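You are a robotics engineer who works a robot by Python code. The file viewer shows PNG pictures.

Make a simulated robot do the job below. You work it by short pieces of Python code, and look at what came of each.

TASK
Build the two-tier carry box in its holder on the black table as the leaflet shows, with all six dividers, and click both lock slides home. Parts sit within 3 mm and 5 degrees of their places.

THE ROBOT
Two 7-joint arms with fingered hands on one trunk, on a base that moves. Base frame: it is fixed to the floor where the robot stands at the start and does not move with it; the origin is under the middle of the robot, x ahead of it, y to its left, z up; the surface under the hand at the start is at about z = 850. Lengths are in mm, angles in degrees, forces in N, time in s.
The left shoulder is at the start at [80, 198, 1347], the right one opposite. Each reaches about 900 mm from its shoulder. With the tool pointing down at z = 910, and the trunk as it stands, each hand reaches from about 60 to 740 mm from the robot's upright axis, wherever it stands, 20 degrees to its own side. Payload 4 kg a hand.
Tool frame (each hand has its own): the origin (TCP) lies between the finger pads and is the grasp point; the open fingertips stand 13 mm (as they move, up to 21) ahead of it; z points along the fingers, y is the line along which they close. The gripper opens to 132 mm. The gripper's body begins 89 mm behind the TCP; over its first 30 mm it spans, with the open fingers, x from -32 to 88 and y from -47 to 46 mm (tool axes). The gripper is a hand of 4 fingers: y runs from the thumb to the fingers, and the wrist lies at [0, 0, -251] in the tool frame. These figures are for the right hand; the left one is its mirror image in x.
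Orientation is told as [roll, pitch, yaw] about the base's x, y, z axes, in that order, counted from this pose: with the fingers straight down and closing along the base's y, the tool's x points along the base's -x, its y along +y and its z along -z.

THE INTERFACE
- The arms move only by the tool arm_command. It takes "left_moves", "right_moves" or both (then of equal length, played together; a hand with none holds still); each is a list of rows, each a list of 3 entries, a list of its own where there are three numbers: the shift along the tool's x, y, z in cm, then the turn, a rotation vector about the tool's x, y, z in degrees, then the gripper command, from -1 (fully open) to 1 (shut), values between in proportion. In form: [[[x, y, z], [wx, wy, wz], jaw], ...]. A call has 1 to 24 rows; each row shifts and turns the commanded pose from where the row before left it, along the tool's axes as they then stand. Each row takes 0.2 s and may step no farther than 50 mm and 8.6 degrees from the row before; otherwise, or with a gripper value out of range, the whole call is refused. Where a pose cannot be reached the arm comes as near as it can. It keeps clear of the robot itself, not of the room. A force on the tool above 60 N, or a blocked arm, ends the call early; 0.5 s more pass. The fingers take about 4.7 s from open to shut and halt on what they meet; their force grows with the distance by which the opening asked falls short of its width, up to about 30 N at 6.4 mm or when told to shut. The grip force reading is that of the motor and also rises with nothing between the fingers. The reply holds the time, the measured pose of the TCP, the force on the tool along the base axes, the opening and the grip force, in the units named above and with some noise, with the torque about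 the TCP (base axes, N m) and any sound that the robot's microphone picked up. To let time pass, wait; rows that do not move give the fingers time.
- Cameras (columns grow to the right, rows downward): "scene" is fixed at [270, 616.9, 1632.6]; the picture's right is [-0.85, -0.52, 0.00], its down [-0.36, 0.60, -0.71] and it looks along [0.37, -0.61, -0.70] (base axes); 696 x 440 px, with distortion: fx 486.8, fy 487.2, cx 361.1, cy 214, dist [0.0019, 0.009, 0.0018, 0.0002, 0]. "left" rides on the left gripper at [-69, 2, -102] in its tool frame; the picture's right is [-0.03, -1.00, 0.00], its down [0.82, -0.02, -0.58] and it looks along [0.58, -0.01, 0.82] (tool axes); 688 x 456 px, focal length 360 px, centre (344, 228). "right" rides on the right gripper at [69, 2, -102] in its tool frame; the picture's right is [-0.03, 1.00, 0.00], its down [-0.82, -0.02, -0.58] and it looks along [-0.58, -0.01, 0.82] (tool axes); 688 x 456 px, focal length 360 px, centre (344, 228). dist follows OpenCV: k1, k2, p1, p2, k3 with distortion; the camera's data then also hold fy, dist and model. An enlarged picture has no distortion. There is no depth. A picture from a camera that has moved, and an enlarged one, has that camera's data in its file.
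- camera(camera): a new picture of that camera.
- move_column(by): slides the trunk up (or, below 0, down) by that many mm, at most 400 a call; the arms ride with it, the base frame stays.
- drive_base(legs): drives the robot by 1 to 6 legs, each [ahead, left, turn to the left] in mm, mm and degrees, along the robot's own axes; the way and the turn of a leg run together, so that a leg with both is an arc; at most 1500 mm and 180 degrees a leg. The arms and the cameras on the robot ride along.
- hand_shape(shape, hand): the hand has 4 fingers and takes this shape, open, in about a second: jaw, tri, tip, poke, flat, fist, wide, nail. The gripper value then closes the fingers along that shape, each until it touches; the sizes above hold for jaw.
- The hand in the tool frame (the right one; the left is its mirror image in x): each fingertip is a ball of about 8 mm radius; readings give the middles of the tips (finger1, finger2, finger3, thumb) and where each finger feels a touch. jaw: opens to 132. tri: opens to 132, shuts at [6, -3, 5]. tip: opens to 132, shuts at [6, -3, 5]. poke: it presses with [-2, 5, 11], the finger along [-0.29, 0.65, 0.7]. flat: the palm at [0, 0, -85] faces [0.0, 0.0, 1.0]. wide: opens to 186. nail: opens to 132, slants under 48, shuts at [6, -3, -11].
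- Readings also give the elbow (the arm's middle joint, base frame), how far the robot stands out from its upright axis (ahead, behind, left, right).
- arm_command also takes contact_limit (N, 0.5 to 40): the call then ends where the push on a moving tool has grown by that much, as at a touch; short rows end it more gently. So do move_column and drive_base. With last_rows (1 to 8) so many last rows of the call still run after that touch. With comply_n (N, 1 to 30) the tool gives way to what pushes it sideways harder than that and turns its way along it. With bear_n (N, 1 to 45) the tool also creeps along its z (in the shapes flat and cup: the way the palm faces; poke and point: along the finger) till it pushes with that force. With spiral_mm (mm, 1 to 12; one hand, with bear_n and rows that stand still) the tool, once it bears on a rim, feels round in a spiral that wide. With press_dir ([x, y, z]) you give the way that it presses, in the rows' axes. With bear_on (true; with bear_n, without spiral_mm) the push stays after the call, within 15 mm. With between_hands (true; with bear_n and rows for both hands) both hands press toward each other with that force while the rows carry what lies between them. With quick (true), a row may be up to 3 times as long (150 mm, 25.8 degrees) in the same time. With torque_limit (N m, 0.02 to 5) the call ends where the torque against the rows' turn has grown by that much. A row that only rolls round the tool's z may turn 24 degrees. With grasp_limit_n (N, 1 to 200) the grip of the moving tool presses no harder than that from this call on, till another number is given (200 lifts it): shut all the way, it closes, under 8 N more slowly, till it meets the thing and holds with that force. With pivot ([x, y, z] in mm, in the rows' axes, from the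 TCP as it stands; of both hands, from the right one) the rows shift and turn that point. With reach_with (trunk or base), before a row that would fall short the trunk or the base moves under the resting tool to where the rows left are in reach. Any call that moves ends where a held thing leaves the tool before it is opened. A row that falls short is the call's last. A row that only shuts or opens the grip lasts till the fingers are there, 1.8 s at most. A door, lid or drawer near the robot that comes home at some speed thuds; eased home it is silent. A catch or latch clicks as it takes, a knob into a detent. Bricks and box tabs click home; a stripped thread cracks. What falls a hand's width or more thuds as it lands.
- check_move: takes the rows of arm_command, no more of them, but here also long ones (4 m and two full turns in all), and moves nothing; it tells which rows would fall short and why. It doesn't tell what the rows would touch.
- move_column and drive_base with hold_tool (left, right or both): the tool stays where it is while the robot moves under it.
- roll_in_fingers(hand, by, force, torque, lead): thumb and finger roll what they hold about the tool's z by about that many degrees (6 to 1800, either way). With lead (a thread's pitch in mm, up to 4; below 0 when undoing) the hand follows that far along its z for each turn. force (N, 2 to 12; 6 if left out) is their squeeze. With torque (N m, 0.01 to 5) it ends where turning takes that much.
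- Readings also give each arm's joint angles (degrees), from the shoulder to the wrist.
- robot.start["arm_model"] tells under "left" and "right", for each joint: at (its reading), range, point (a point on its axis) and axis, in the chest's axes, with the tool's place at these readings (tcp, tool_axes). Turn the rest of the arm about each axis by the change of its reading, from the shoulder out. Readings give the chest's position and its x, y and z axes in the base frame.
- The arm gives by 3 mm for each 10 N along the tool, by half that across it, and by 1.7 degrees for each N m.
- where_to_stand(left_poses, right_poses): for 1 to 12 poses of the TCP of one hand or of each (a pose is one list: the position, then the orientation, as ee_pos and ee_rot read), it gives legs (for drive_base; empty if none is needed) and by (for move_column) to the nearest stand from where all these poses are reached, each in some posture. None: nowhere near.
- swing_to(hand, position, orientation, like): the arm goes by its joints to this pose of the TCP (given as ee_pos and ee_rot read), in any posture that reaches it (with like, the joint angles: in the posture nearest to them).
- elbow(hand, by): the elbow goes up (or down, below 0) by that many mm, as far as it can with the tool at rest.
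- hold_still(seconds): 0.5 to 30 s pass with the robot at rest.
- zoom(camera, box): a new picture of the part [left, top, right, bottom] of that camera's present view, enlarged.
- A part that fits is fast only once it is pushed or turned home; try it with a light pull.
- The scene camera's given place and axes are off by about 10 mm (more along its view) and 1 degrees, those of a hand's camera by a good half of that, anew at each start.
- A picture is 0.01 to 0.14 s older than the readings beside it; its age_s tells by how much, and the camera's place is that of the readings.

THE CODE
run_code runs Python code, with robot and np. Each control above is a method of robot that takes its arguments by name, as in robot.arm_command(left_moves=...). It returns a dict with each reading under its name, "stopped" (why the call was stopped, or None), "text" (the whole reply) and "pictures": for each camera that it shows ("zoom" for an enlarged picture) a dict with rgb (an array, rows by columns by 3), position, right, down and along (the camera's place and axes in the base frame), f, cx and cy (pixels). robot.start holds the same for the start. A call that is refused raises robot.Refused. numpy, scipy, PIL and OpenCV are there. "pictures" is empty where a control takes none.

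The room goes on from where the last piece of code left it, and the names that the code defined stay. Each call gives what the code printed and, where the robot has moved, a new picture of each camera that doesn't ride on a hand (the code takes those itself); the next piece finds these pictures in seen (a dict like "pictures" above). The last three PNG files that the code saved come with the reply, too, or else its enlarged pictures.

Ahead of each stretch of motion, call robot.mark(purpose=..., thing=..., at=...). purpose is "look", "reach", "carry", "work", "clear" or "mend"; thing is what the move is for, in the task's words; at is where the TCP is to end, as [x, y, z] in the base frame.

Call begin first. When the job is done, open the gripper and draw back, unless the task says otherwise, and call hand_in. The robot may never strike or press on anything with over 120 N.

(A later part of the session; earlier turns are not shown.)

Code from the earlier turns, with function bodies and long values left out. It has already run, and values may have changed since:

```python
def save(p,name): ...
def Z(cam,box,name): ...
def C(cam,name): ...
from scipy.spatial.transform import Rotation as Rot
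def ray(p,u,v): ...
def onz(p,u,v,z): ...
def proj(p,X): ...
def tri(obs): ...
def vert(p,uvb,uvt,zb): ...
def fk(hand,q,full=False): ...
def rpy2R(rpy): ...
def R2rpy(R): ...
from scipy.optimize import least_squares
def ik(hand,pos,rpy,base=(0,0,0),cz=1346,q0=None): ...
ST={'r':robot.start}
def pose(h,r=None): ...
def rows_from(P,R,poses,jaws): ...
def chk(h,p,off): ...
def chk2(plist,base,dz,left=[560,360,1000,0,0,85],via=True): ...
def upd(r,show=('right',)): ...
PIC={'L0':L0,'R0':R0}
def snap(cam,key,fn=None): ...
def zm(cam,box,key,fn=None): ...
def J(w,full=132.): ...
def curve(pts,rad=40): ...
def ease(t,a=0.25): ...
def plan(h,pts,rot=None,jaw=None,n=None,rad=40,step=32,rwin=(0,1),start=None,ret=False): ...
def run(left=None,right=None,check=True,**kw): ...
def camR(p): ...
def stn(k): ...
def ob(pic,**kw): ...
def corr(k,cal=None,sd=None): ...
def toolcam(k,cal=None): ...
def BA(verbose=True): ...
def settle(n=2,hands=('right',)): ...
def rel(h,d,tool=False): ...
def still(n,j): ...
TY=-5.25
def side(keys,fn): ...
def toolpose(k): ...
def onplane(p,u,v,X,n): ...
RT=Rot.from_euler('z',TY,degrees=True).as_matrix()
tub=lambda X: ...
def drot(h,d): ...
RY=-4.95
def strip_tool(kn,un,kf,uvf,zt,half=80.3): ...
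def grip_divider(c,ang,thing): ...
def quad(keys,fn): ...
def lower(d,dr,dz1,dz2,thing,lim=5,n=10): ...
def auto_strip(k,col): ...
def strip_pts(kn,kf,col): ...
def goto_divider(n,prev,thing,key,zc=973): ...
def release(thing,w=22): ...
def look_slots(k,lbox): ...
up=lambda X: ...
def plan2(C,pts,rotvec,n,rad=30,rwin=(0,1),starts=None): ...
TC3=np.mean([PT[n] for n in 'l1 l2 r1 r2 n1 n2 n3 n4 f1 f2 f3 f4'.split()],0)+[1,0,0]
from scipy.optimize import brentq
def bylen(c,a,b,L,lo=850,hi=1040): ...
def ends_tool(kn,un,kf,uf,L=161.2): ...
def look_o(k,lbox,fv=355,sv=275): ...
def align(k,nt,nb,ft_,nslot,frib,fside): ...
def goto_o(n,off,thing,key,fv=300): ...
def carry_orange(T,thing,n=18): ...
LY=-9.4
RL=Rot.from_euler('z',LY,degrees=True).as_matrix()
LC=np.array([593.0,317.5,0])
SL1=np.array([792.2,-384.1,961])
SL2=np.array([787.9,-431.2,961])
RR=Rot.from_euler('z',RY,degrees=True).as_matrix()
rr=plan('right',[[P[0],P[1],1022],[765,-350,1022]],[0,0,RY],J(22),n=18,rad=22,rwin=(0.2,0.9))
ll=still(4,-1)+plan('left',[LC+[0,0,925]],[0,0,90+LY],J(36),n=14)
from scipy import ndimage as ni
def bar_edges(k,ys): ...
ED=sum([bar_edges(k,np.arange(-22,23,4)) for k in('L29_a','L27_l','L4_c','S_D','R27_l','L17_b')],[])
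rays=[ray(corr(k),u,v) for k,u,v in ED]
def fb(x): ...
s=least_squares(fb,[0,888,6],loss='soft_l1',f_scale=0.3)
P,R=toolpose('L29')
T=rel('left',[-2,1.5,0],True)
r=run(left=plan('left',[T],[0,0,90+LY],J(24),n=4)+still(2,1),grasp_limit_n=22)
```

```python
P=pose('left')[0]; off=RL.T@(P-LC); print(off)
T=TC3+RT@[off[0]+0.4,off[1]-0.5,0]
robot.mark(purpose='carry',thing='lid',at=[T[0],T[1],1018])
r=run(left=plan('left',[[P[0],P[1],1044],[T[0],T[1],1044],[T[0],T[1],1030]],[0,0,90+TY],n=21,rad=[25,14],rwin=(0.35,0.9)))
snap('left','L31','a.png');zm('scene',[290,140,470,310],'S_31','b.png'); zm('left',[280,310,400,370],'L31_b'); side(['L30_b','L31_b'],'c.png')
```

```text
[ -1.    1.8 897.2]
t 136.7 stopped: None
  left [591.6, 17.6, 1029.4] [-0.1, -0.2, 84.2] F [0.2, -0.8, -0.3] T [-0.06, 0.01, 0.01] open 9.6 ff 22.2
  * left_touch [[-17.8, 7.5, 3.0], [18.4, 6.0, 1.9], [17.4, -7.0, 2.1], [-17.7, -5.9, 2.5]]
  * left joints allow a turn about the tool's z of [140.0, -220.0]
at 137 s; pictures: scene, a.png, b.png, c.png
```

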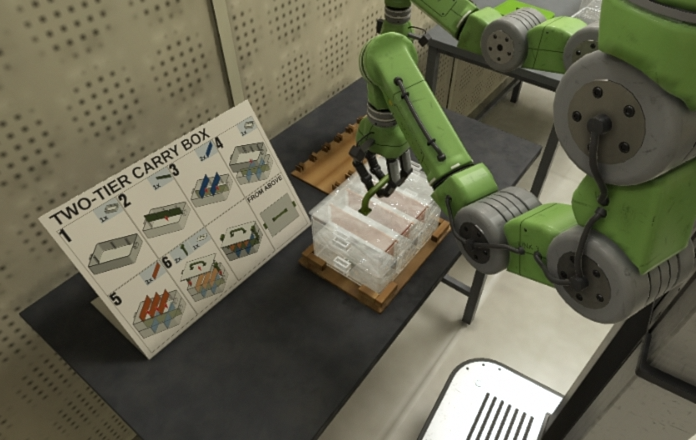

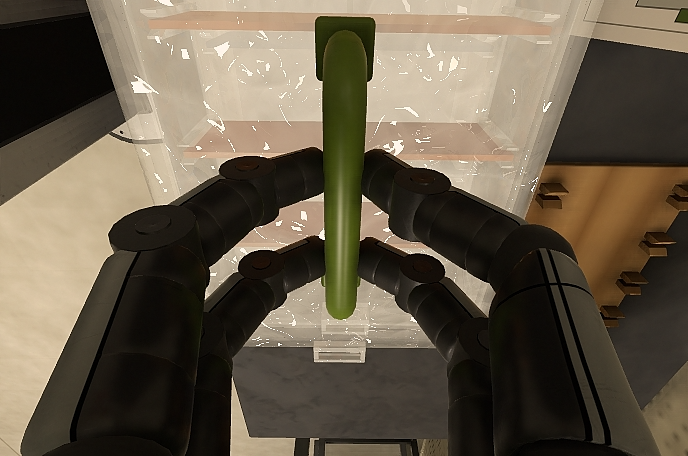

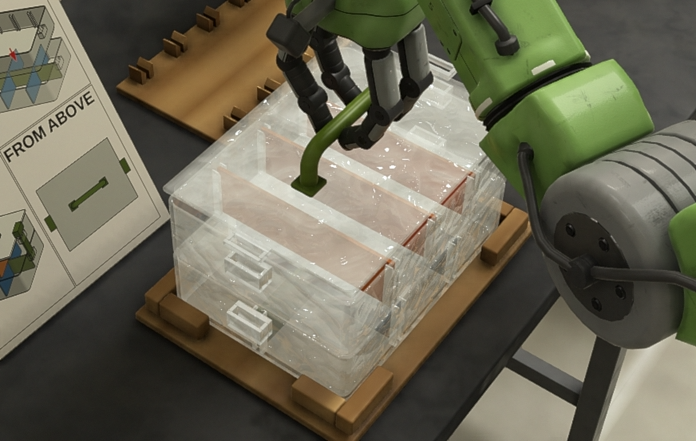

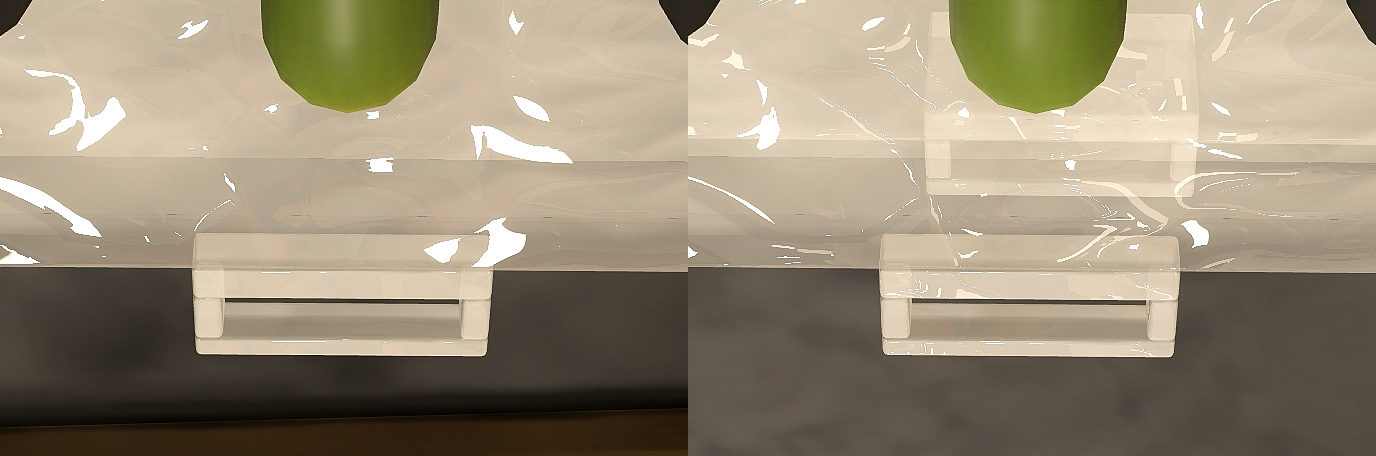

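```python
zm('scene',[300,200,416,275],'S_31b','a.png'); zm('left',[70,0,250,120],'L31_c');zm('left',[450,0,630,120],'L31_d'); side(['L31_c','L31_d'],'b.png')
c=corr('L31_b')
print('lid loop',[tub(onz(c,*uv,990.4)) for uv in[(195,355),(487,357)]],'tray loop',[tub(onz(c,*uv,973)) for uv in[(239,194),(506,197)]])
```

```text
lid loop [array([ -18.5, -137.7,  990.4]), array([  15. , -137.9,  990.4])] tray loop [array([ -14.1, -131.1,  973. ]), array([  17.9, -131.5,  973. ])]
at 137 s; pictures: a.png, b.png
```

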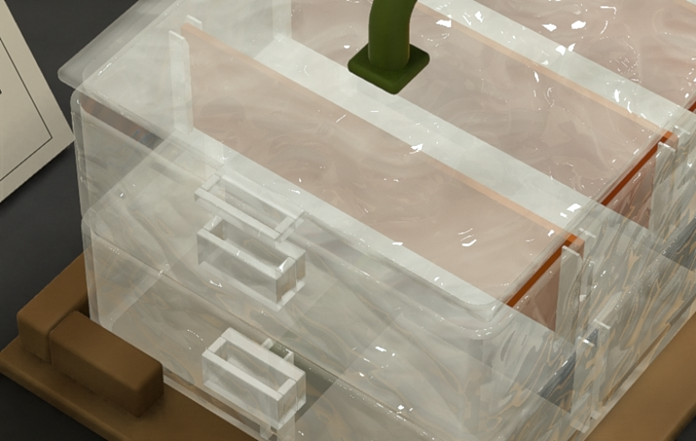

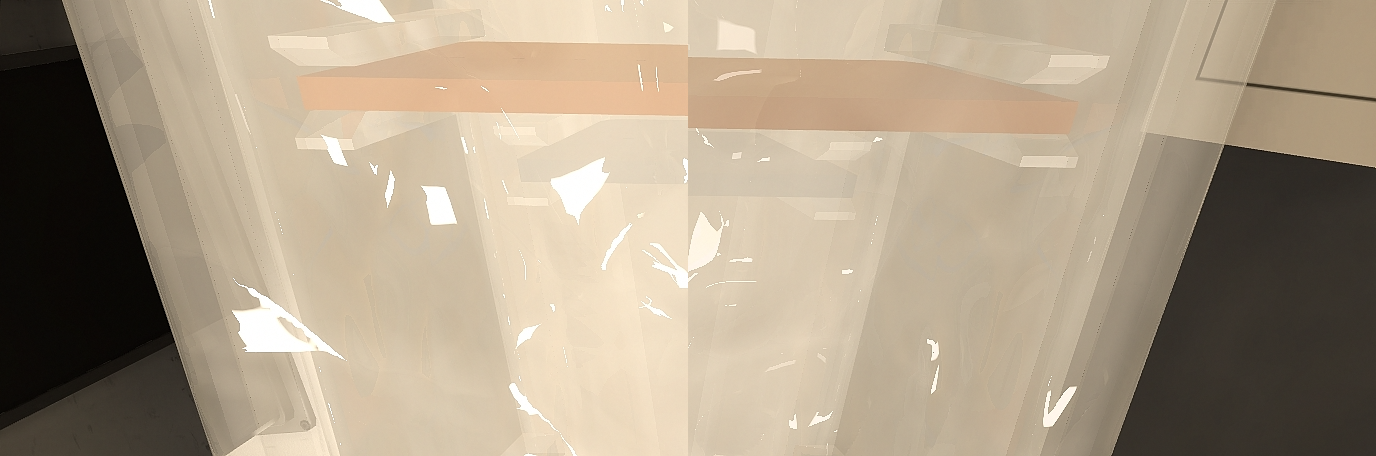

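```python
cc,cd,cb,cs=corr('L31_c'),corr('L31_d'),corr('L31_b'),corr('S_31b')
for a,b in[((63,0),(589,0)),((214,455),(424,455))]:
    z=brentq(lambda z:(tub(onz(cd,*b,z))-tub(onz(cc,*a,z)))[0]-169.8,950,1020); print('lid edges',tub(onz(cc,*a,z)),tub(onz(cd,*b,z)))
print('ribs',[tub(onz(cc,*uv,968)) for uv in[(328,43),(354,143)]],[tub(onz(cd,*uv,968)) for uv in[(361,61),(333,161)]])
for z in(994,995,996): print('lid loop',[tub(onz(cb,*uv,z)) for uv in[(195,355),(487,357)]],'edge',[tub(onz(cb,*uv,z)) for uv in[(0,267),(687,273)]])
print('tray loop',[tub(onz(cb,*uv,975)) for uv in[(239,194),(506,197)]])
for nm,z,uvs in[('lid',995,[(195,191),(277,237)]),('up',973,[(197,233),(277,279)]),('low',914,[(202,355),(278,402)])]: print(nm,[tub(onz(cs,*uv,z)) for uv in uvs])
print('foot',[tub(onz(corr('L31'),*uv,998)) for uv in[(315,17),(376,18),(317,81),(372,82)]])
print('foot before',[RL.T@(onz(corr('L29'),*uv,861.2)-LC) for uv in[(319,0),(369,2),(320,55),(366,56)]])
```

```text
lid edges [-85.5  63.  994.1] [ 84.3  65.  994.1]
lid edges [-85.7  23.6 994.3] [ 84.1  25.4 994.3]
ribs [array([-75.3,  58.1, 968. ]), array([-75.1,  48.9, 968. ])] [array([ 78.8,  58.3, 968. ]), array([ 78.9,  48.9, 968. ])]
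lid loop [array([ -18.1, -132.5,  994. ]), array([  14.6, -132.7,  994. ])] edge [array([ -38.4, -117. ,  994. ]), array([  35.5, -117.5,  994. ])]
lid loop [array([ -18., -131.,  995.]), array([  14.5, -131.2,  995. ])] edge [array([ -38.2, -115.6,  995. ]), array([  35.2, -116.2,  995. ])]
lid loop [array([ -17.8, -129.6,  996. ]), array([  14.3, -129.7,  996. ])] edge [array([ -37.9, -114.3,  996. ]), array([  35. , -114.8,  996. ])]
tray loop [array([ -14. , -128.6,  975. ]), array([  17.7, -128.9,  975. ])]
lid [array([ 12.5, 130.7, 995. ]), array([-18.8, 130.4, 995. ])]
up [array([ 14.3, 128.8, 973. ]), array([-16.9, 128.6, 973. ])]
low [array([ 14.7, 129.1, 914. ]), array([-16.8, 129.5, 914. ])]
foot [array([-10.7,  59.4, 998. ]), array([  9.2,  59.3, 998. ]), array([-10.6,  39.6, 998. ]), array([  9.1,  39.5, 998. ])]
foot before [array([-10.6,  60.1, 861.2]), array([  9.2,  59.9, 861.2]), array([-10.5,  40.2, 861.2]), array([  9.2,  40.3, 861.2])]
at 137 s; pictures: none, as the robot has not moved
```

```python
T=rel('left',RT@[2.5,-1.9,-4]);T2=T+[0,0,-18]
robot.mark(purpose='carry',thing='lid',at=(T2+[0,0,5]).tolist())
Rn=drot('left',[0,0,0.35])
r=run(left=plan('left',[T],Rn,n=2)+plan('left',[T2],Rn,n=8,start=(T,Rn)),contact_limit=6)
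zm('scene',[300,200,416,275],'S_32b','a.png'); zm('left',[70,0,250,120],'L32_c');zm('left',[450,0,630,120],'L32_d');zm('left',[280,310,400,370],'L32_b');snap('left','L32'); quad(['L32_c','L32_d','L32_b','L32'],'b.png')
```

```text
t 138.9 stopped: stopped in row 9 (left hand): the force on the tool changed by as much as was asked; the commanded pose now lies on the row's line, as far along as the tool got
  left [594.8, 15.7, 1015.0] [-0.1, -0.2, 84.8] F [0.5, 0.1, -0.9] T [0.04, 0.0, 0.02] open 9.8 ff 22.0
  * left_touch [[-18.3, 6.8, 1.7], [18.1, 6.4, 1.3], [18.1, -6.2, 1.9], [-18.5, -5.8, 1.5]]
  * left joints allow a turn about the tool's z of [150.0, -220.0]
  * stopped in row 9 (left hand) the force on the tool changed by as much as was asked; the commanded pose now lies on the row's line, as far along as the tool got
at 139 s; pictures: scene, a.png, b.png
```

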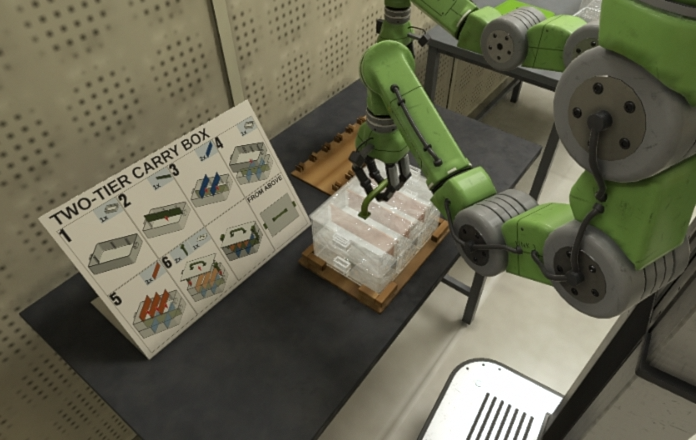

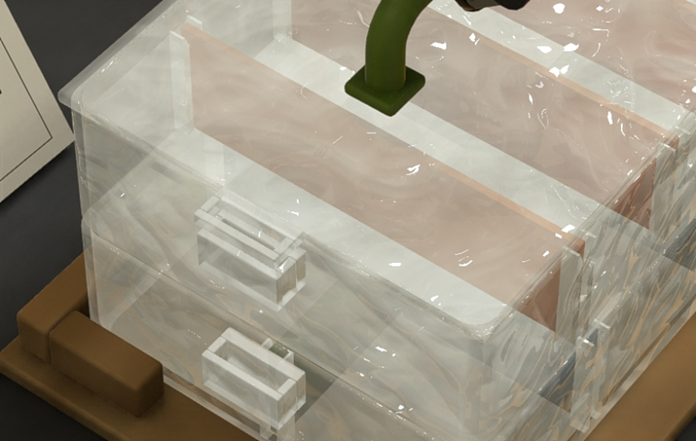

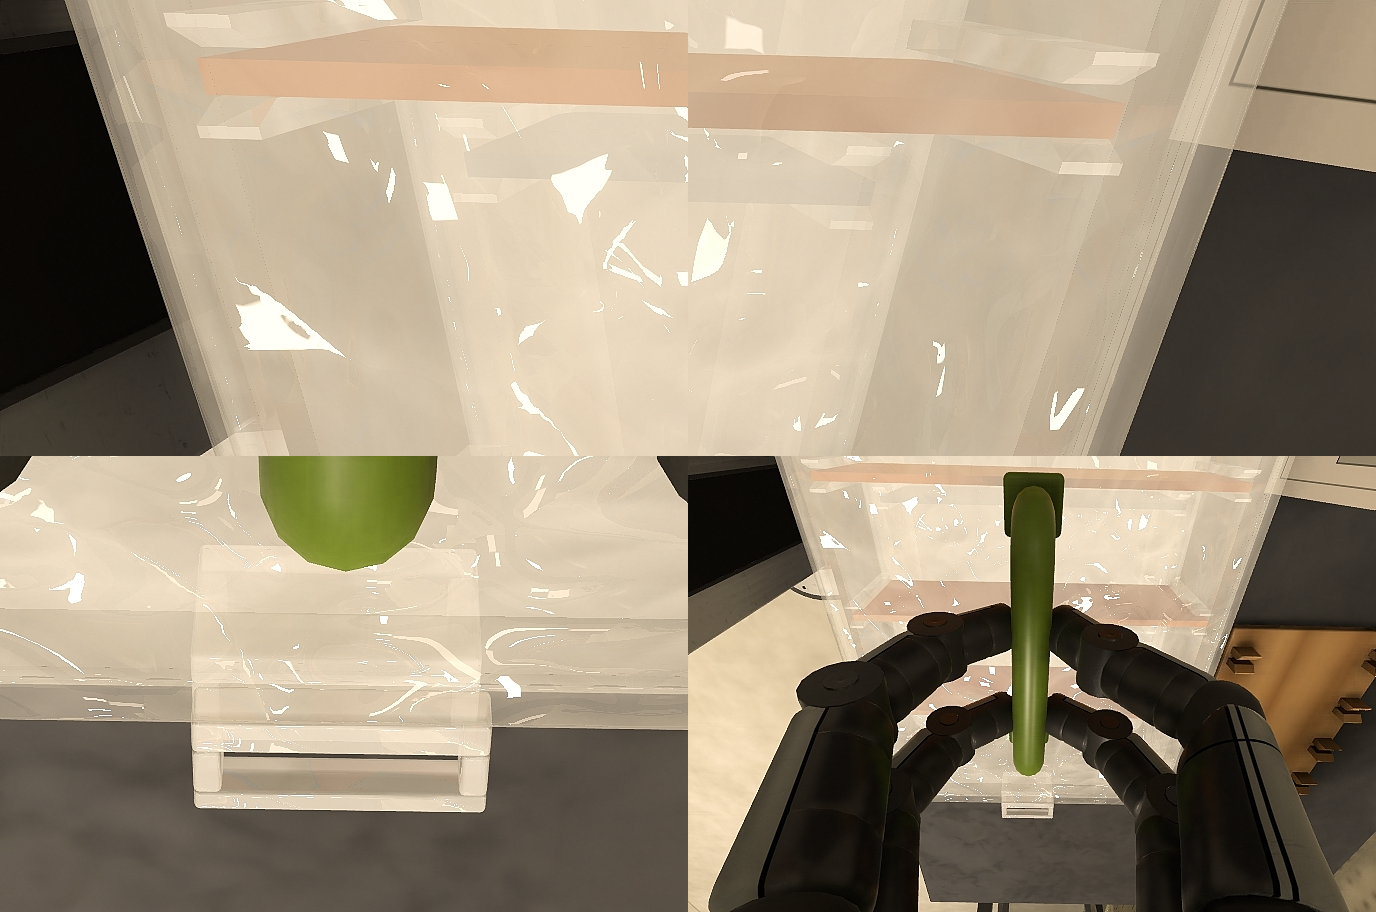

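```python
robot.mark(purpose='clear',thing='lid',at=[615,340,1055])
run(left=still(1,J(32)))
zm('scene',[300,200,416,275],'S_33b')
T=SL1+RR@[6,3,0];T[2]=988
robot.mark(purpose='reach',thing='first lock slide',at=[T[0],T[1],960])
r=upd(robot.hand_shape(shape='tri',hand='right'));print(r['right_fingertips'])
P=pose('left')[0]
ll=plan('left',[[P[0],P[1],1055],[615,340,1055]],[0,0,90+TY],[J(32)]*4+[-1]*12,n=16,rad=16)
rr=plan('right',[T+[0,0,18],T],[0,0,RY],J(32),n=10,rad=15)+still(6,J(32))
r=run(left=ll,right=rr);print(r['right_fingertips'])
snap('right','R34','a.png');zm('scene',[360,55,440,135],'S_34','b.png');zm('left',[230,230,480,456],'L34_a','c.png')
```

```text
t 140.4 stopped: None
  left [592.7, 16.2, 1014.5] [0.0, -0.2, 84.8] F [-0.5, -0.8, -0.3] T [0.01, 0.0, 0.02] open 30.7 ff 0.2
  * left_mean force [0.02, 0.31, 0.39]
  * right_mean force [0.17, 0.15, 0.06]
  * left joints allow a turn about the tool's z of [150.0, -220.0]
t 141.3 stopped: None
  right [766.7, -349.2, 1020.0] [0.4, 0.0, -4.8] F [0.2, 0.5, 0.1] T [-0.01, 0.05, 0.0] open 124.2 ff 0.1
[[17.3, 72.9, 6.3], [-17.5, 72.9, 5.8], [-17.8, -72.8, 5.1], [18.1, -72.4, 6.1]]
t 145.8 stopped: None
  left [616.0, 339.8, 1053.6] [0.1, 0.2, 84.8] F [-1.3, 0.7, -1.2] T [-0.01, -0.02, 0.01] open 131.3 ff 0.1
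  right [799.4, -382.4, 987.1] [0.0, 0.0, -4.7] F [0.5, -0.1, 0.9] T [0.03, 0.01, 0.0] open 31.5 ff 0.0
  * left joints allow a turn about the tool's z of [90.0, -270.0]
  * right joints allow a turn about the tool's z of [130.0, -210.0]
[[18.2, 24.0, 4.8], [-17.7, 22.5, 4.9], [-18.4, -23.3, 4.7], [18.0, -23.5, 4.8]]
at 146 s; pictures: scene, a.png, b.png, c.png
```

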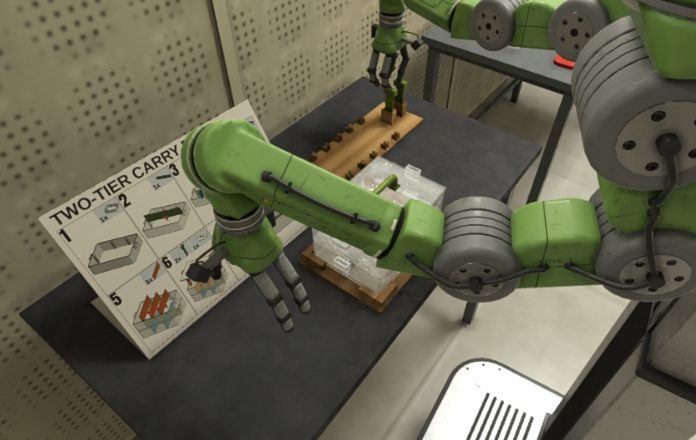

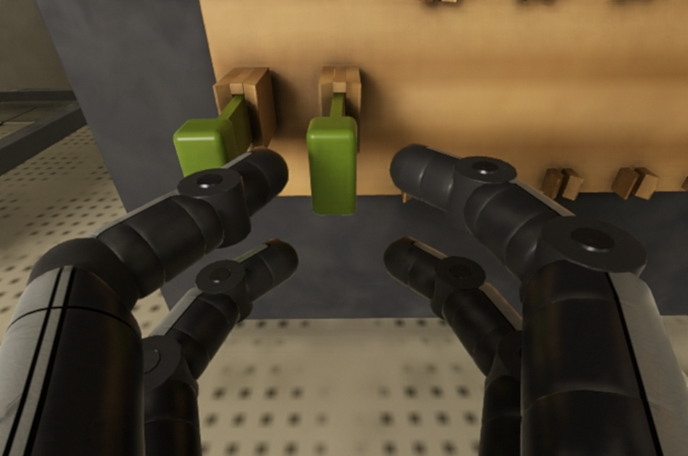

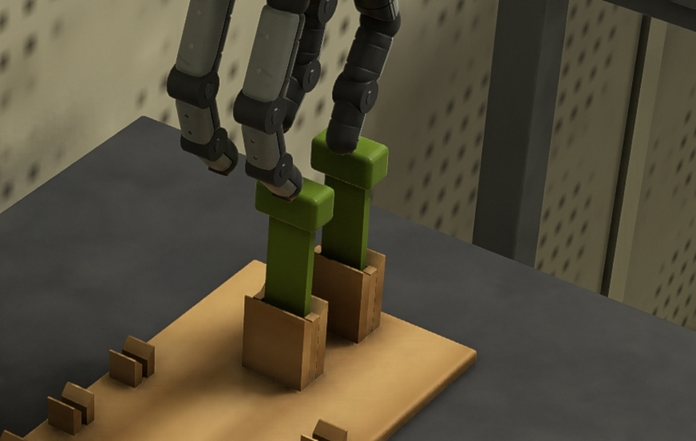

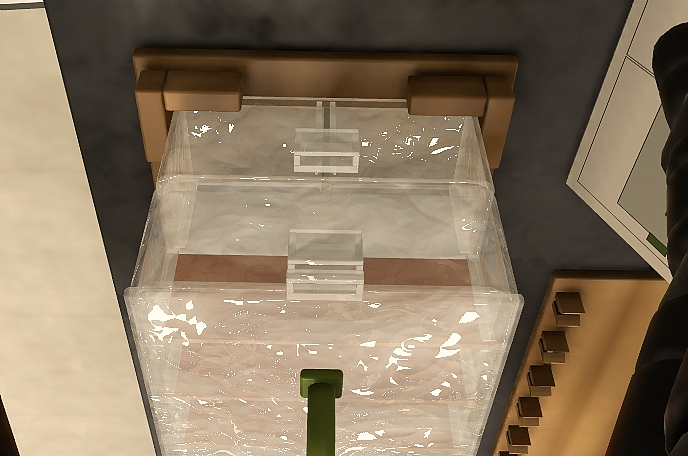

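```python
zm('right',[270,55,400,225],'R34_a','a.png'); zm('right',[160,55,300,185],'R34_b','b.png'); zm('left',[300,285,414,390],'L34_b','c.png')
```

```text
at 146 s; pictures: a.png, b.png, c.png
```

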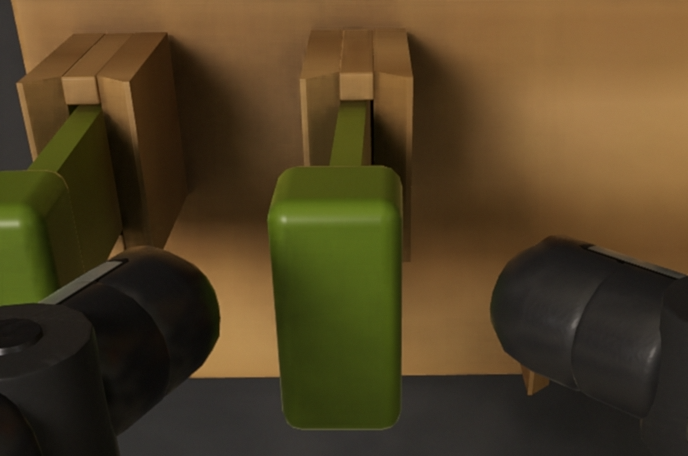

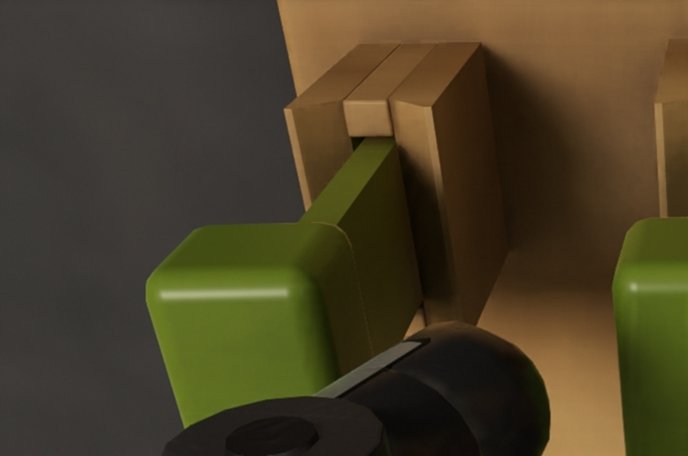

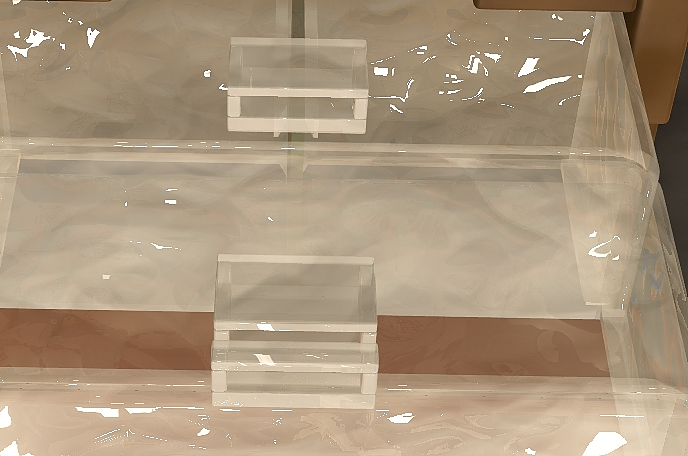

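```python
EDG=[(0,'R34_a',(269,215),(282,410)),(0,'R34_a',(403,205),(401,410)),(0,'R34_a',(300,430),(390,429)),(0,'R34_a',(300,166),(385,166)),
(0,'R2_a',(188,352),(186,415)),(0,'R2_a',(237,355),(233,415)),(0,'R2_a',(195,337),(230,338)),(0,'R2_a',(192,425),(226,426)),
(0,'S_C',(229,100),(228,122)),(0,'S_C',(306,113),(305,135)),(0,'S_C',(250,84),(302,105)),(0,'S_C',(232,128),(285,148)),
(1,'S_C',(285,58),(284,82)),(1,'S_C',(361,70),(360,90)),(1,'S_C',(306,43),(357,62)),(1,'S_C',(308,95),(340,106)),
(1,'R2_a',(63,350),(64,410)),(1,'R2_a',(113,352),(111,412)),(1,'R2_a',(70,332),(106,333)),(1,'R2_a',(70,421),(105,422)),
(1,'R34_b',(146,290),(184,425)),(1,'R34_b',(210,224),(330,223)),(1,'R34_b',(355,265),(374,370))]
RAYS=[(i,*ray(corr(k),(a[0]+b[0])/2,(a[1]+b[1])/2)) for i,k,a,b in EDG]
def fh(x):
    out=[]
    for i,o,d in RAYS:
        c=x[3*i:3*i+3]; t0=(c-o)@d; Q=(o+np.linspace(t0-25,t0+25,500)[:,None]*d-c)@RR
        q=np.abs(Q)-(x[6:9]-x[9]); out.append((np.linalg.norm(np.maximum(q,0),axis=1)+np.minimum(q.max(1),0)).min()-x[9])
    return np.r_[out,(x[9]-3)*0.3]
s=least_squares(fh,np.r_[SL1-[0,0,7],SL2-[0,0,7],15,8,7,3]);print(s.x,s.fun)
H1,H2=s.x[:3],s.x[3:6]
P,R=toolpose('R34');print(P,R.T@(H1-P))
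print('stem',[RR.T@(onz(corr('R34_a'),*uv,895)-H1) for uv in[(340,100),(369,100)]],[RR.T@(onz(corr('R34_b'),*uv,895)-H2) for uv in[(363,138),(394,138)]])
c=corr('L34_b')
print('lid loop',[tub(onz(c,*uv,979.5)) for uv in[(211,363),(379,366),(226,371),(362,373),(226,392),(361,395)]])
print('up loop',[tub(onz(c,*uv,972.5)) for uv in[(214,323),(378,326)]],'low',[tub(onz(c,*uv,914)) for uv in[(227,88),(369,91)]])
c=corr('L19_a');print('slot',[tub(onz(c,*uv,973)) for uv in[(188,55),(227,95),(309,96),(249,395),(316,395)]])
c=corr('L17_b');print('lid slot',[RL.T@(onz(c,*uv,858.2)-LC) for uv in[(653,163),(608,178),(636,179),(616,293),(644,294)]])
```

```text
[ 791.6 -383.2  954.2  787.4 -430.7  954.5   18.5    8.9    9.4    4.7] [ 0.   0.2 -0.8  0.6  0.3 -0.5 -0.8  0.5  0.2 -0.5 -0.4  0.1  0.  -0.3
 -0.1  0.6  0.4 -0.6 -0.6  0.5 -0.   0.9  0.4  0.5]
[ 797.8 -381.   986. ] [ 5.8 -2.6 31.8]
stem [array([-14.2,  -1. , -59.2]), array([-14.1,   4.5, -59.2])] [array([-14.1,  -3.3, -59.5]), array([-14. ,   1.2, -59.5])]
lid loop [array([-16.9, 122.9, 979.5]), array([ 15.5, 122.7, 979.5]), array([-14. , 120.3, 979.5]), array([ 12.3, 120.3, 979.5]), array([-14.1, 113.3, 979.5]), array([ 12.4, 112.9, 979.5])]
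up loop [array([-16.6, 125.5, 972.5]), array([ 15.4, 125.3, 972.5])] low [array([-16.1, 128. , 914. ]), array([ 15.9, 127.8, 914. ])]
slot [array([ 15.9, 128.8, 973. ]), array([ 13. , 125.8, 973. ]), array([ 13., 119., 973.]), array([-13.1, 125.7, 973. ]), array([-13. , 119.1, 973. ])]
lid slot [array([  16.6, -130.5,  858.2]), array([  12.6, -120.5,  858.2]), array([  13. , -126.6,  858.2]), array([ -12.7, -120.1,  858.2]), array([ -12.4, -126.7,  858.2])]
at 146 s; pictures: none, as the robot has not moved
```

```python
T=rel('right',[5.8,-2.9,0],True);T[2]=961.3
for y in(121.7,-121.7):
    D=TC3+RT@[0,y,0]
    rp=[(np.array(p,float),rpy2R([0,0,-5])) for p in [T,[T[0],T[1],1040],[730,-150 if y<0 else 40,1100],[D[0],D[1],1102],[D[0],D[1],995]]]
    print(y,robot.check_move(right_moves=rows_from(*pose('right'),rp,[1]*5))['text'].split('\n')[0])
robot.mark(purpose='reach',thing='first lock slide',at=T.tolist())
r=run(right=plan('right',[T],[0,0,RY],J(27),n=4))
zm('right',[270,115,410,300],'R35_a')
r=run(right=still(2,1),grasp_limit_n=18);print(r['right_fingertips'])
zm('right',[270,115,410,300],'R36_a');side(['R35_a','R36_a'],'a.png');zm('scene',[360,55,440,135],'S_36','b.png')
```

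```text
121.7 every row is in reach
-121.7 right hand would fall short: row 4 (row 4: joint 3, 6 at its end (1 is at the shoulder); short by 10.0 mm and 0.0 degrees; another posture of the arm reaches the last pose; with reach_with the robot looks for a place from which the rows are in reach)
t 147.1 stopped: None
  right [792.0, -384.3, 960.8] [0.0, 0.2, -5.2] F [0.7, 0.4, 0.2] T [0.0, 0.01, 0.02] open 26.6 ff 0.1
  * right joints allow a turn about the tool's z of [130.0, -220.0]
t 148.4 stopped: None
  right [792.1, -384.2, 960.7] [0.0, 0.2, -5.2] F [-0.3, 0.0, -0.2] T [0.03, 0.01, 0.02] open 14.1 ff 17.8
  * left_mean force [0.14, -0.09, 0.0]
  * right_mean force [0.12, 0.11, 0.32]
  * right_touch [[18.2, 8.1, 5.1], [-16.4, 8.6, 5.2], [-17.1, -8.7, 4.1], [17.2, -9.5, 4.7]]
  * right joints allow a turn about the tool's z of [130.0, -220.0]
[[19.1, 13.8, 5.6], [-18.3, 13.9, 5.5], [-18.4, -13.9, 4.3], [18.0, -14.5, 4.8]]
at 148 s; pictures: scene, a.png, b.png
```

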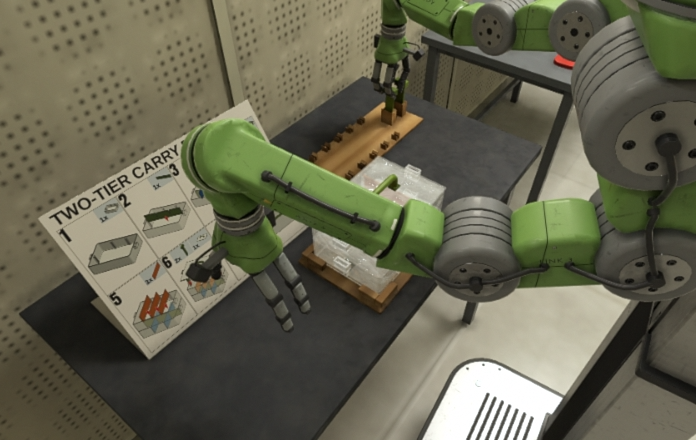

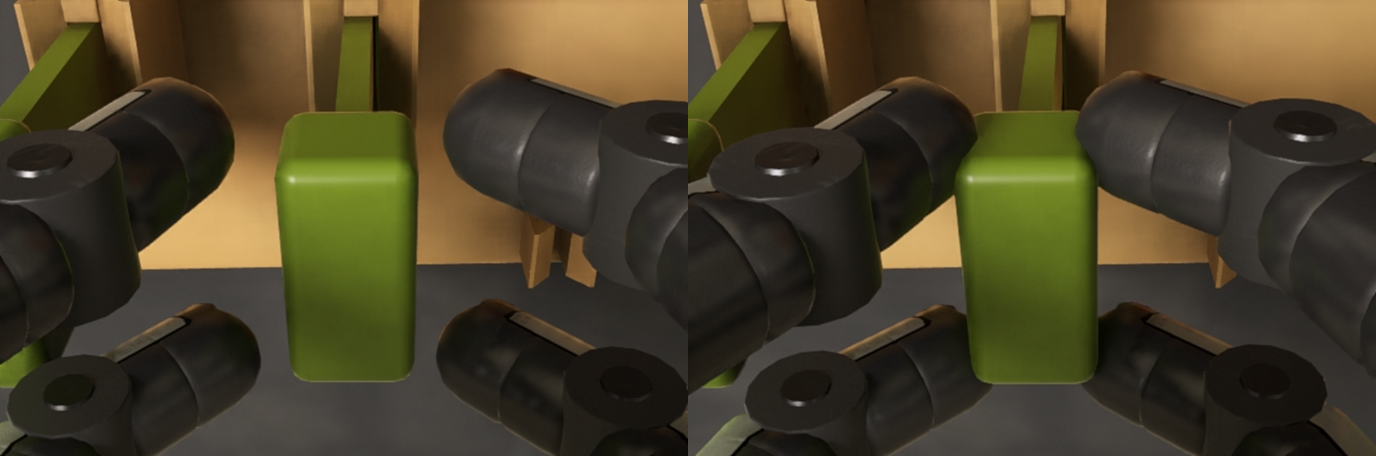

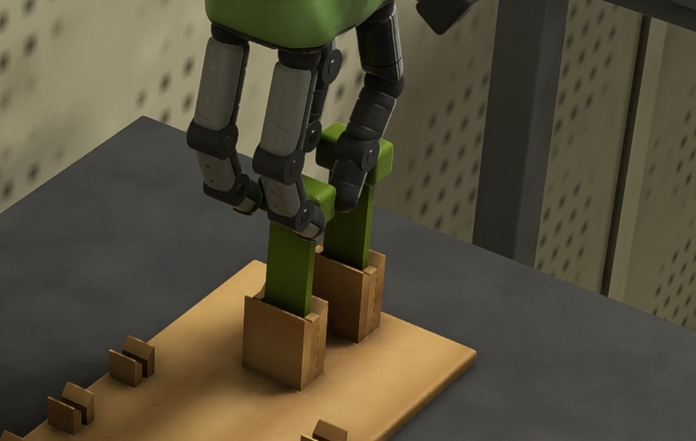

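```python
P=pose('right')[0];D=TC3+RT@[0,121.7,0]
robot.mark(purpose='carry',thing='first lock slide',at=[D[0],D[1],999])
r=run(right=plan('right',[[P[0],P[1],1045],[760,-250,1106],[680,60,1108],[D[0],D[1],1108],[D[0],D[1],1099]],[0,0,TY],n=24,rad=[35,60,60,9],rwin=(0.3,0.9)))
snap('right','R37','a.png');snap('left','L37');zm('left',[270,330,440,456],'L37_a','b.png');zm('right',[280,70,400,150],'R37_a','c.png')
```

```text
t 154.3 stopped: None
  right [603.3, 138.9, 1096.9] [-0.3, 0.0, -5.1] F [-0.3, 0.9, -0.5] T [0.02, 0.02, 0.0] open 15.3 ff 12.2
  * right_touch [[17.7, 8.8, 5.3], [-17.5, 9.0, 5.0], [-17.5, -8.5, 3.9], [19.8, -10.0, 3.9]]
  * right joints allow a turn about the tool's z of [100.0, -260.0]
at 154 s; pictures: scene, a.png, b.png, c.png
```

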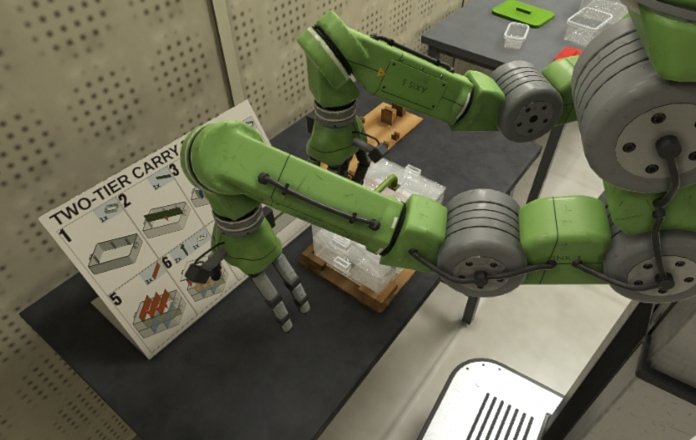

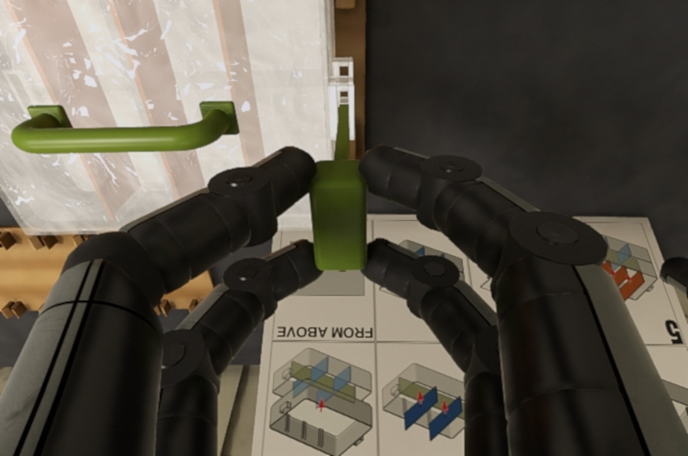

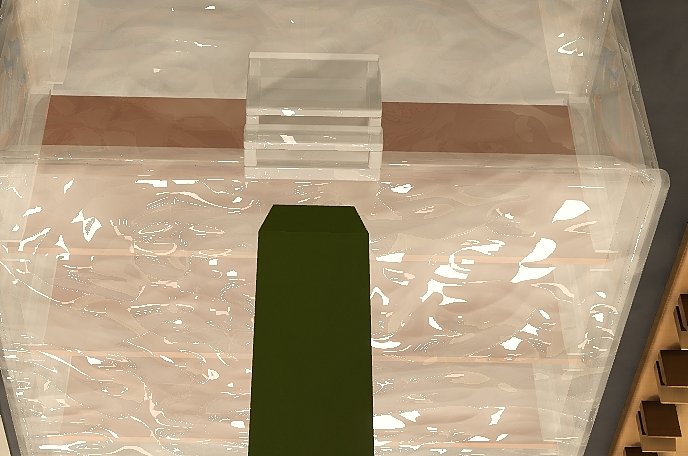

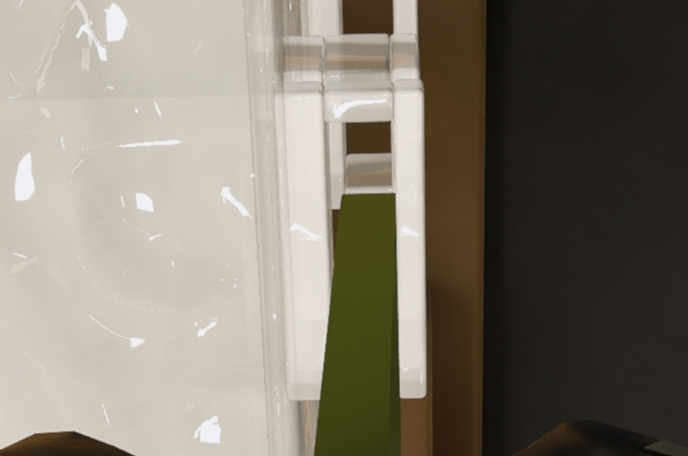

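```python
cr,cl=corr('R37_a'),corr('L37_a')
P,R=toolpose('R37');print(tub(P),R2rpy(R),ST['r']['right_fingertips'])
A,B=bylen(cr,(425,93),(427,397),31.8);print('R loop',tub(A),tub(B),'opening',tub(onz(cr,326,122,A[2])),tub(onz(cr,392,122,A[2])))
print('R loop at 982.8',[tub(onz(cr,*uv,982.8)) for uv in[(425,93),(427,397),(326,122),(392,122)]])
X=TC3+RT@[-12.5,0,0]
print('R stem',[tub(onplane(cr,*uv,X,RT[:,0])) for uv in[(341,194),(394,194),(315,455),(389,455)]])
print('L loop',[tub(onz(cl,*uv,982.8)) for uv in[(244,145),(382,147)]])
X=TC3+RT@[0,124.5,0]
print('L stem',[tub(onplane(cl,*uv,X,RT[:,1])) for uv in[(259,231),(369,232),(248,455),(374,455),(274,205),(354,206)]])
zm('right',[270,115,410,300],'R37_b');side(['R36_a','R37_b'],'a.png')
```

```text
[  -1.7  122.1 1097.7] [-0.4  0.1 -5.3] [[19.1, 13.8, 5.6], [-18.3, 13.9, 5.5], [-18.4, -13.9, 4.3], [19.2, -14.1, 3.9]]
R loop [-18.1 128.9 981.2] [ 13.7 128.9 981.2] opening [-15.5 118.9 981.2] [-15.4 125.6 981.2]
R loop at 982.8 [array([-18.5, 128.9, 982.8]), array([ 13. , 128.9, 982.8]), array([-15.9, 119. , 982.8]), array([-15.8, 125.6, 982.8])]
R stem [array([-12.5, 120.6, 995.4]), array([-12.5, 125.7, 995.8]), array([ -12.5,  119.9, 1057.9]), array([ -12.5,  125.2, 1058.2])]
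L loop [array([-15.5, 127.5, 982.8]), array([ 16. , 127.4, 982.8])]
L stem [array([ -11.5,  124.5, 1001.6]), array([  12.5,  124.5, 1001.5]), array([ -12.3,  124.5, 1046.1]), array([  11.7,  124.5, 1045.9]), array([ -8.4, 124.5, 995.5]), array([  9.4, 124.5, 995.5])]
at 154 s; pictures: a.png
```

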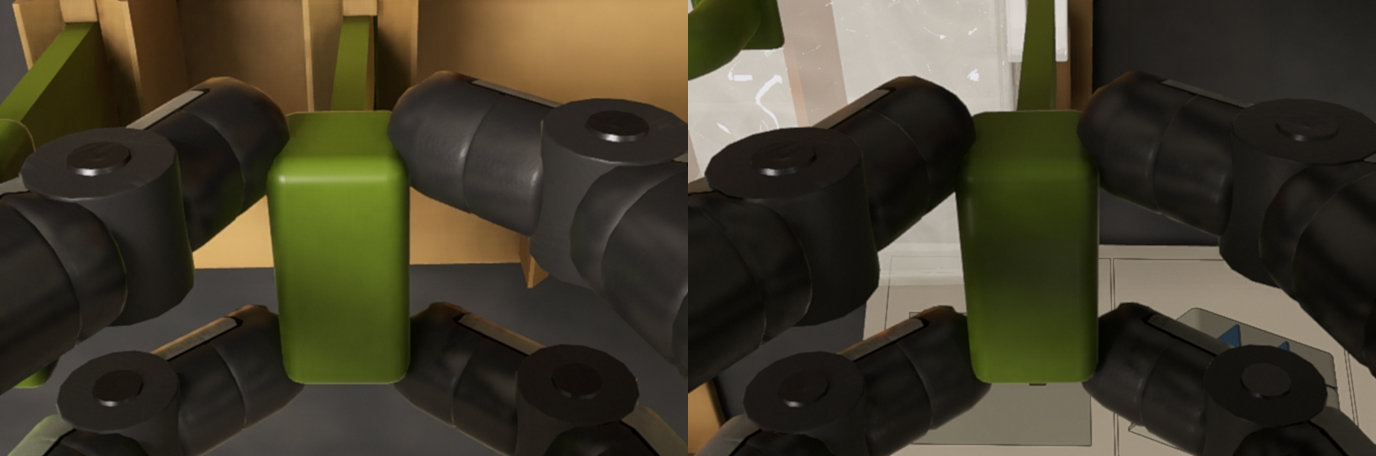

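```python
r=lower([1.0,0.0],[-0.6,1.0,0.0],6,96,'first lock slide',lim=5,n=14)
print([l for l in r['text'].split('\n') if 'sound' in l or 'click' in l])
snap('right','R38','a.png');zm('left',[270,290,440,430],'L38_a','b.png')
```

```text
t 159.3 stopped: None
  right [605.0, 138.6, 999.5] [-0.9, 0.8, -5.1] F [0.6, -0.5, 2.4] T [-0.02, 0.03, -0.01] open 15.7 ff 18.1
  * right_touch [[17.4, 10.0, 5.1], [-16.6, 8.8, 5.5], [-17.4, -9.2, 4.2], [18.1, -9.3, 4.3]]
  * right joints allow a turn about the tool's z of [90.0, -270.0]
[]
at 159 s; pictures: scene, a.png, b.png
```

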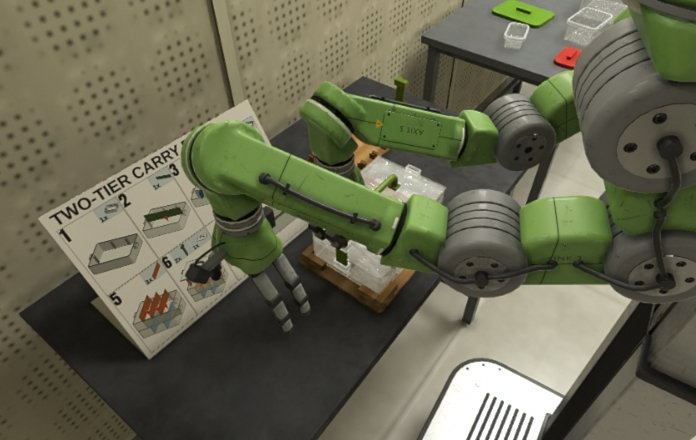

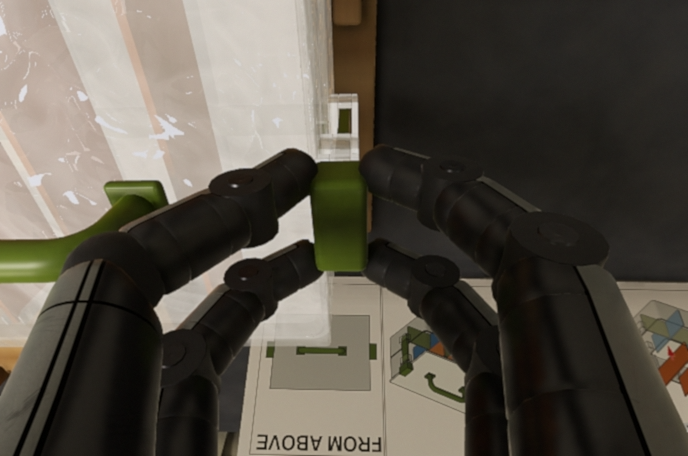

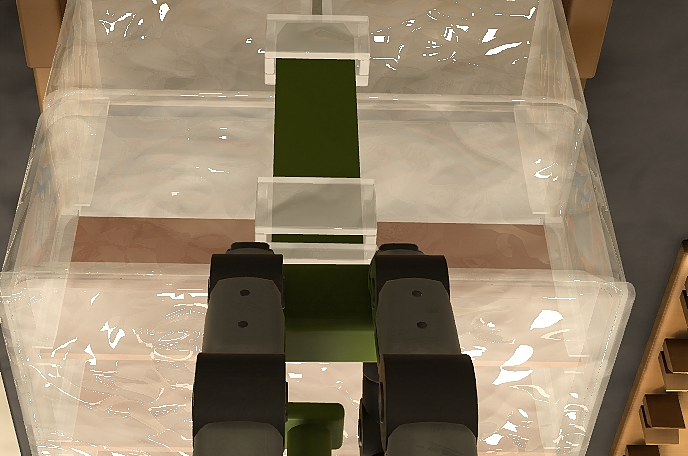

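```python
cl=corr('L38_a');print('head bottom',tub(onplane(cl,325,265,TC3+RT@[0,130.3,0],RT[:,1])))
zm('scene',[318,225,378,285],'S_38')
robot.mark(purpose='work',thing='first lock slide',at=rel('right',[0,0,-4]).tolist())
r=run(right=plan('right',[rel('right',[0,0,-10])],n=8),contact_limit=16,grasp_limit_n=26)
print(r['text'][-420:]);print([l for l in r['text'].split('\n') if 'sound' in l or 'click' in l])
zm('left',[270,290,440,430],'L39_a','b.png');zm('scene',[318,225,378,285],'S_39');side(['S_38','S_39'],'a.png');snap('right','R39','c.png')
```

```text
head bottom [  2.6 130.3 985.9]
t 161.5 stopped: stopped in row 8 (right hand): the force on the tool changed by as much as was asked; the commanded pose now lies on the row's line, as far along as the tool got
  right [606.8, 138.8, 996.4] [-0.4, 0.5, -5.2] F [-0.9, 0.0, 2.3] T [-0.01, 0.03, 0.0] open 15.9 ff 26.0
  * right_touch [[18.1, 9.4, 3.6], [-16.1, 8.9, 4.0], [-15.6, -9.0, 3.9], [18.9, -8.6, 3.4]]
  * right joints allow a turn about the tool's z of [90.0, -270.0]
  * heard snap
  * stopped in row 8 (right hand) the force on the tool changed by as much as was asked; the commanded pose now lies on the row's line, as far along as the tool got
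trunk travel left (down, up): [-837.0, 3.0]
robot x, y, heading: [164.5, -2.8, 0.1]
stands out: [540.0, 275.0, 436.0, 292.0]
chest position: [163.3, 1.7, 1427.3]
chest axes: [[1.0, 0.0015, -0.0014], [-0.0015, 1.0, -0.0012], [0.0013, 0.0012, 1.0]]
heard: snap
stopped in row 8 (right hand): the force on the tool changed by as much as was asked; the commanded pose now lies on the row's line, as far along as the tool got
[]
at 161 s; pictures: scene, b.png, a.png, c.png
```

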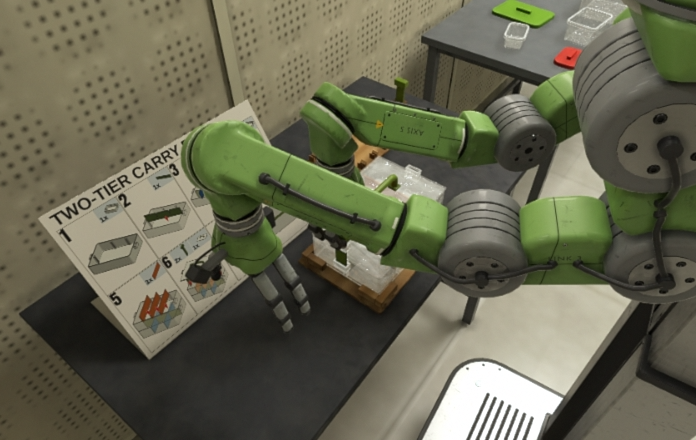

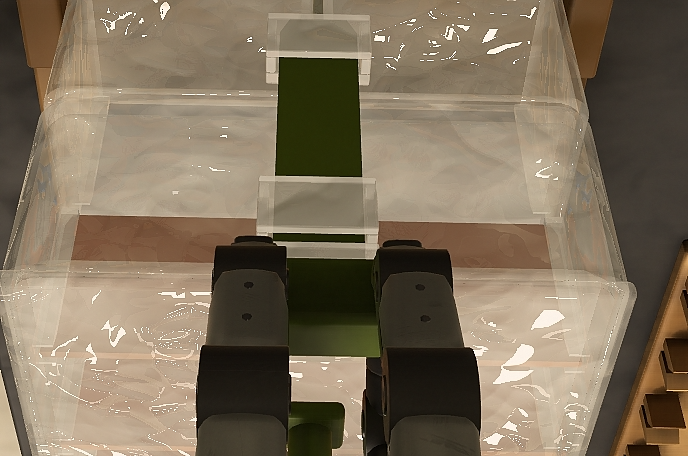

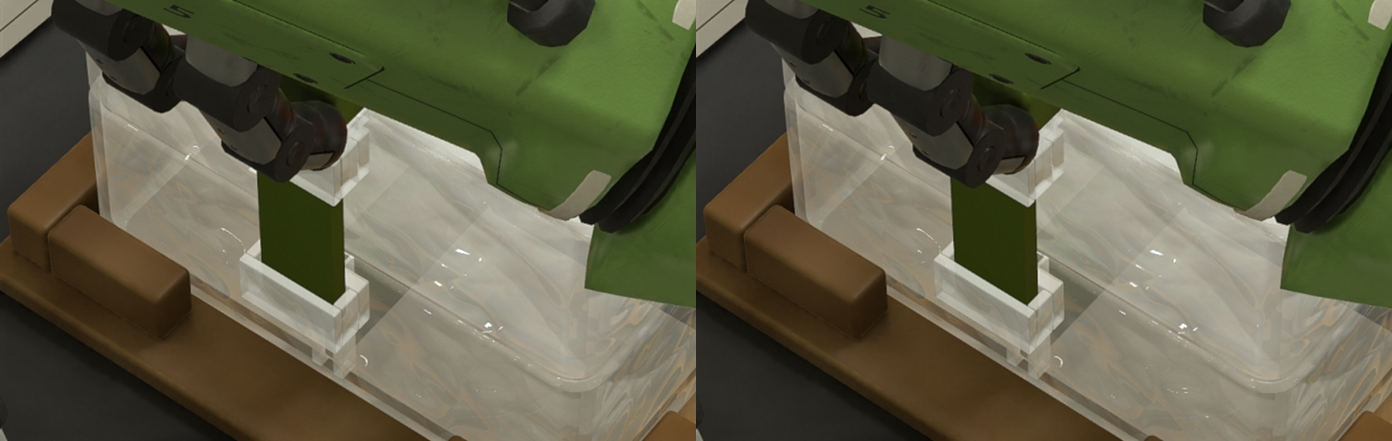

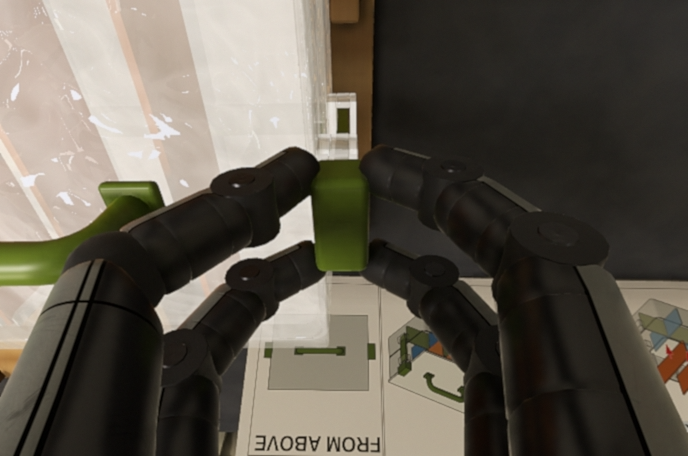

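```python
robot.mark(purpose='work',thing='first lock slide',at=rel('right',[0,0,2]).tolist())
r=run(right=plan('right',[rel('right',[0,0,2.2])],n=3)+still(2,1),contact_limit=5)
zm('left',[270,290,440,430],'L40_a');side(['L39_a','L40_a'],'a.png')
```

```text
t 162.9 stopped: None
  right [606.6, 138.7, 998.8] [-0.8, 0.8, -5.3] F [-0.4, 2.0, -1.1] T [0.04, -0.05, 0.01] open 15.2 ff 26.2
  * left_mean force [0.04, -0.36, 0.13]
  * right_mean force [0.08, 2.09, -1.61]
  * right_touch [[17.8, 9.1, 4.5], [-16.6, 9.1, 3.1], [-16.2, -8.7, 4.2], [19.0, -9.3, 4.3]]
  * right joints allow a turn about the tool's z of [100.0, -270.0]
at 163 s; pictures: scene, a.png
```

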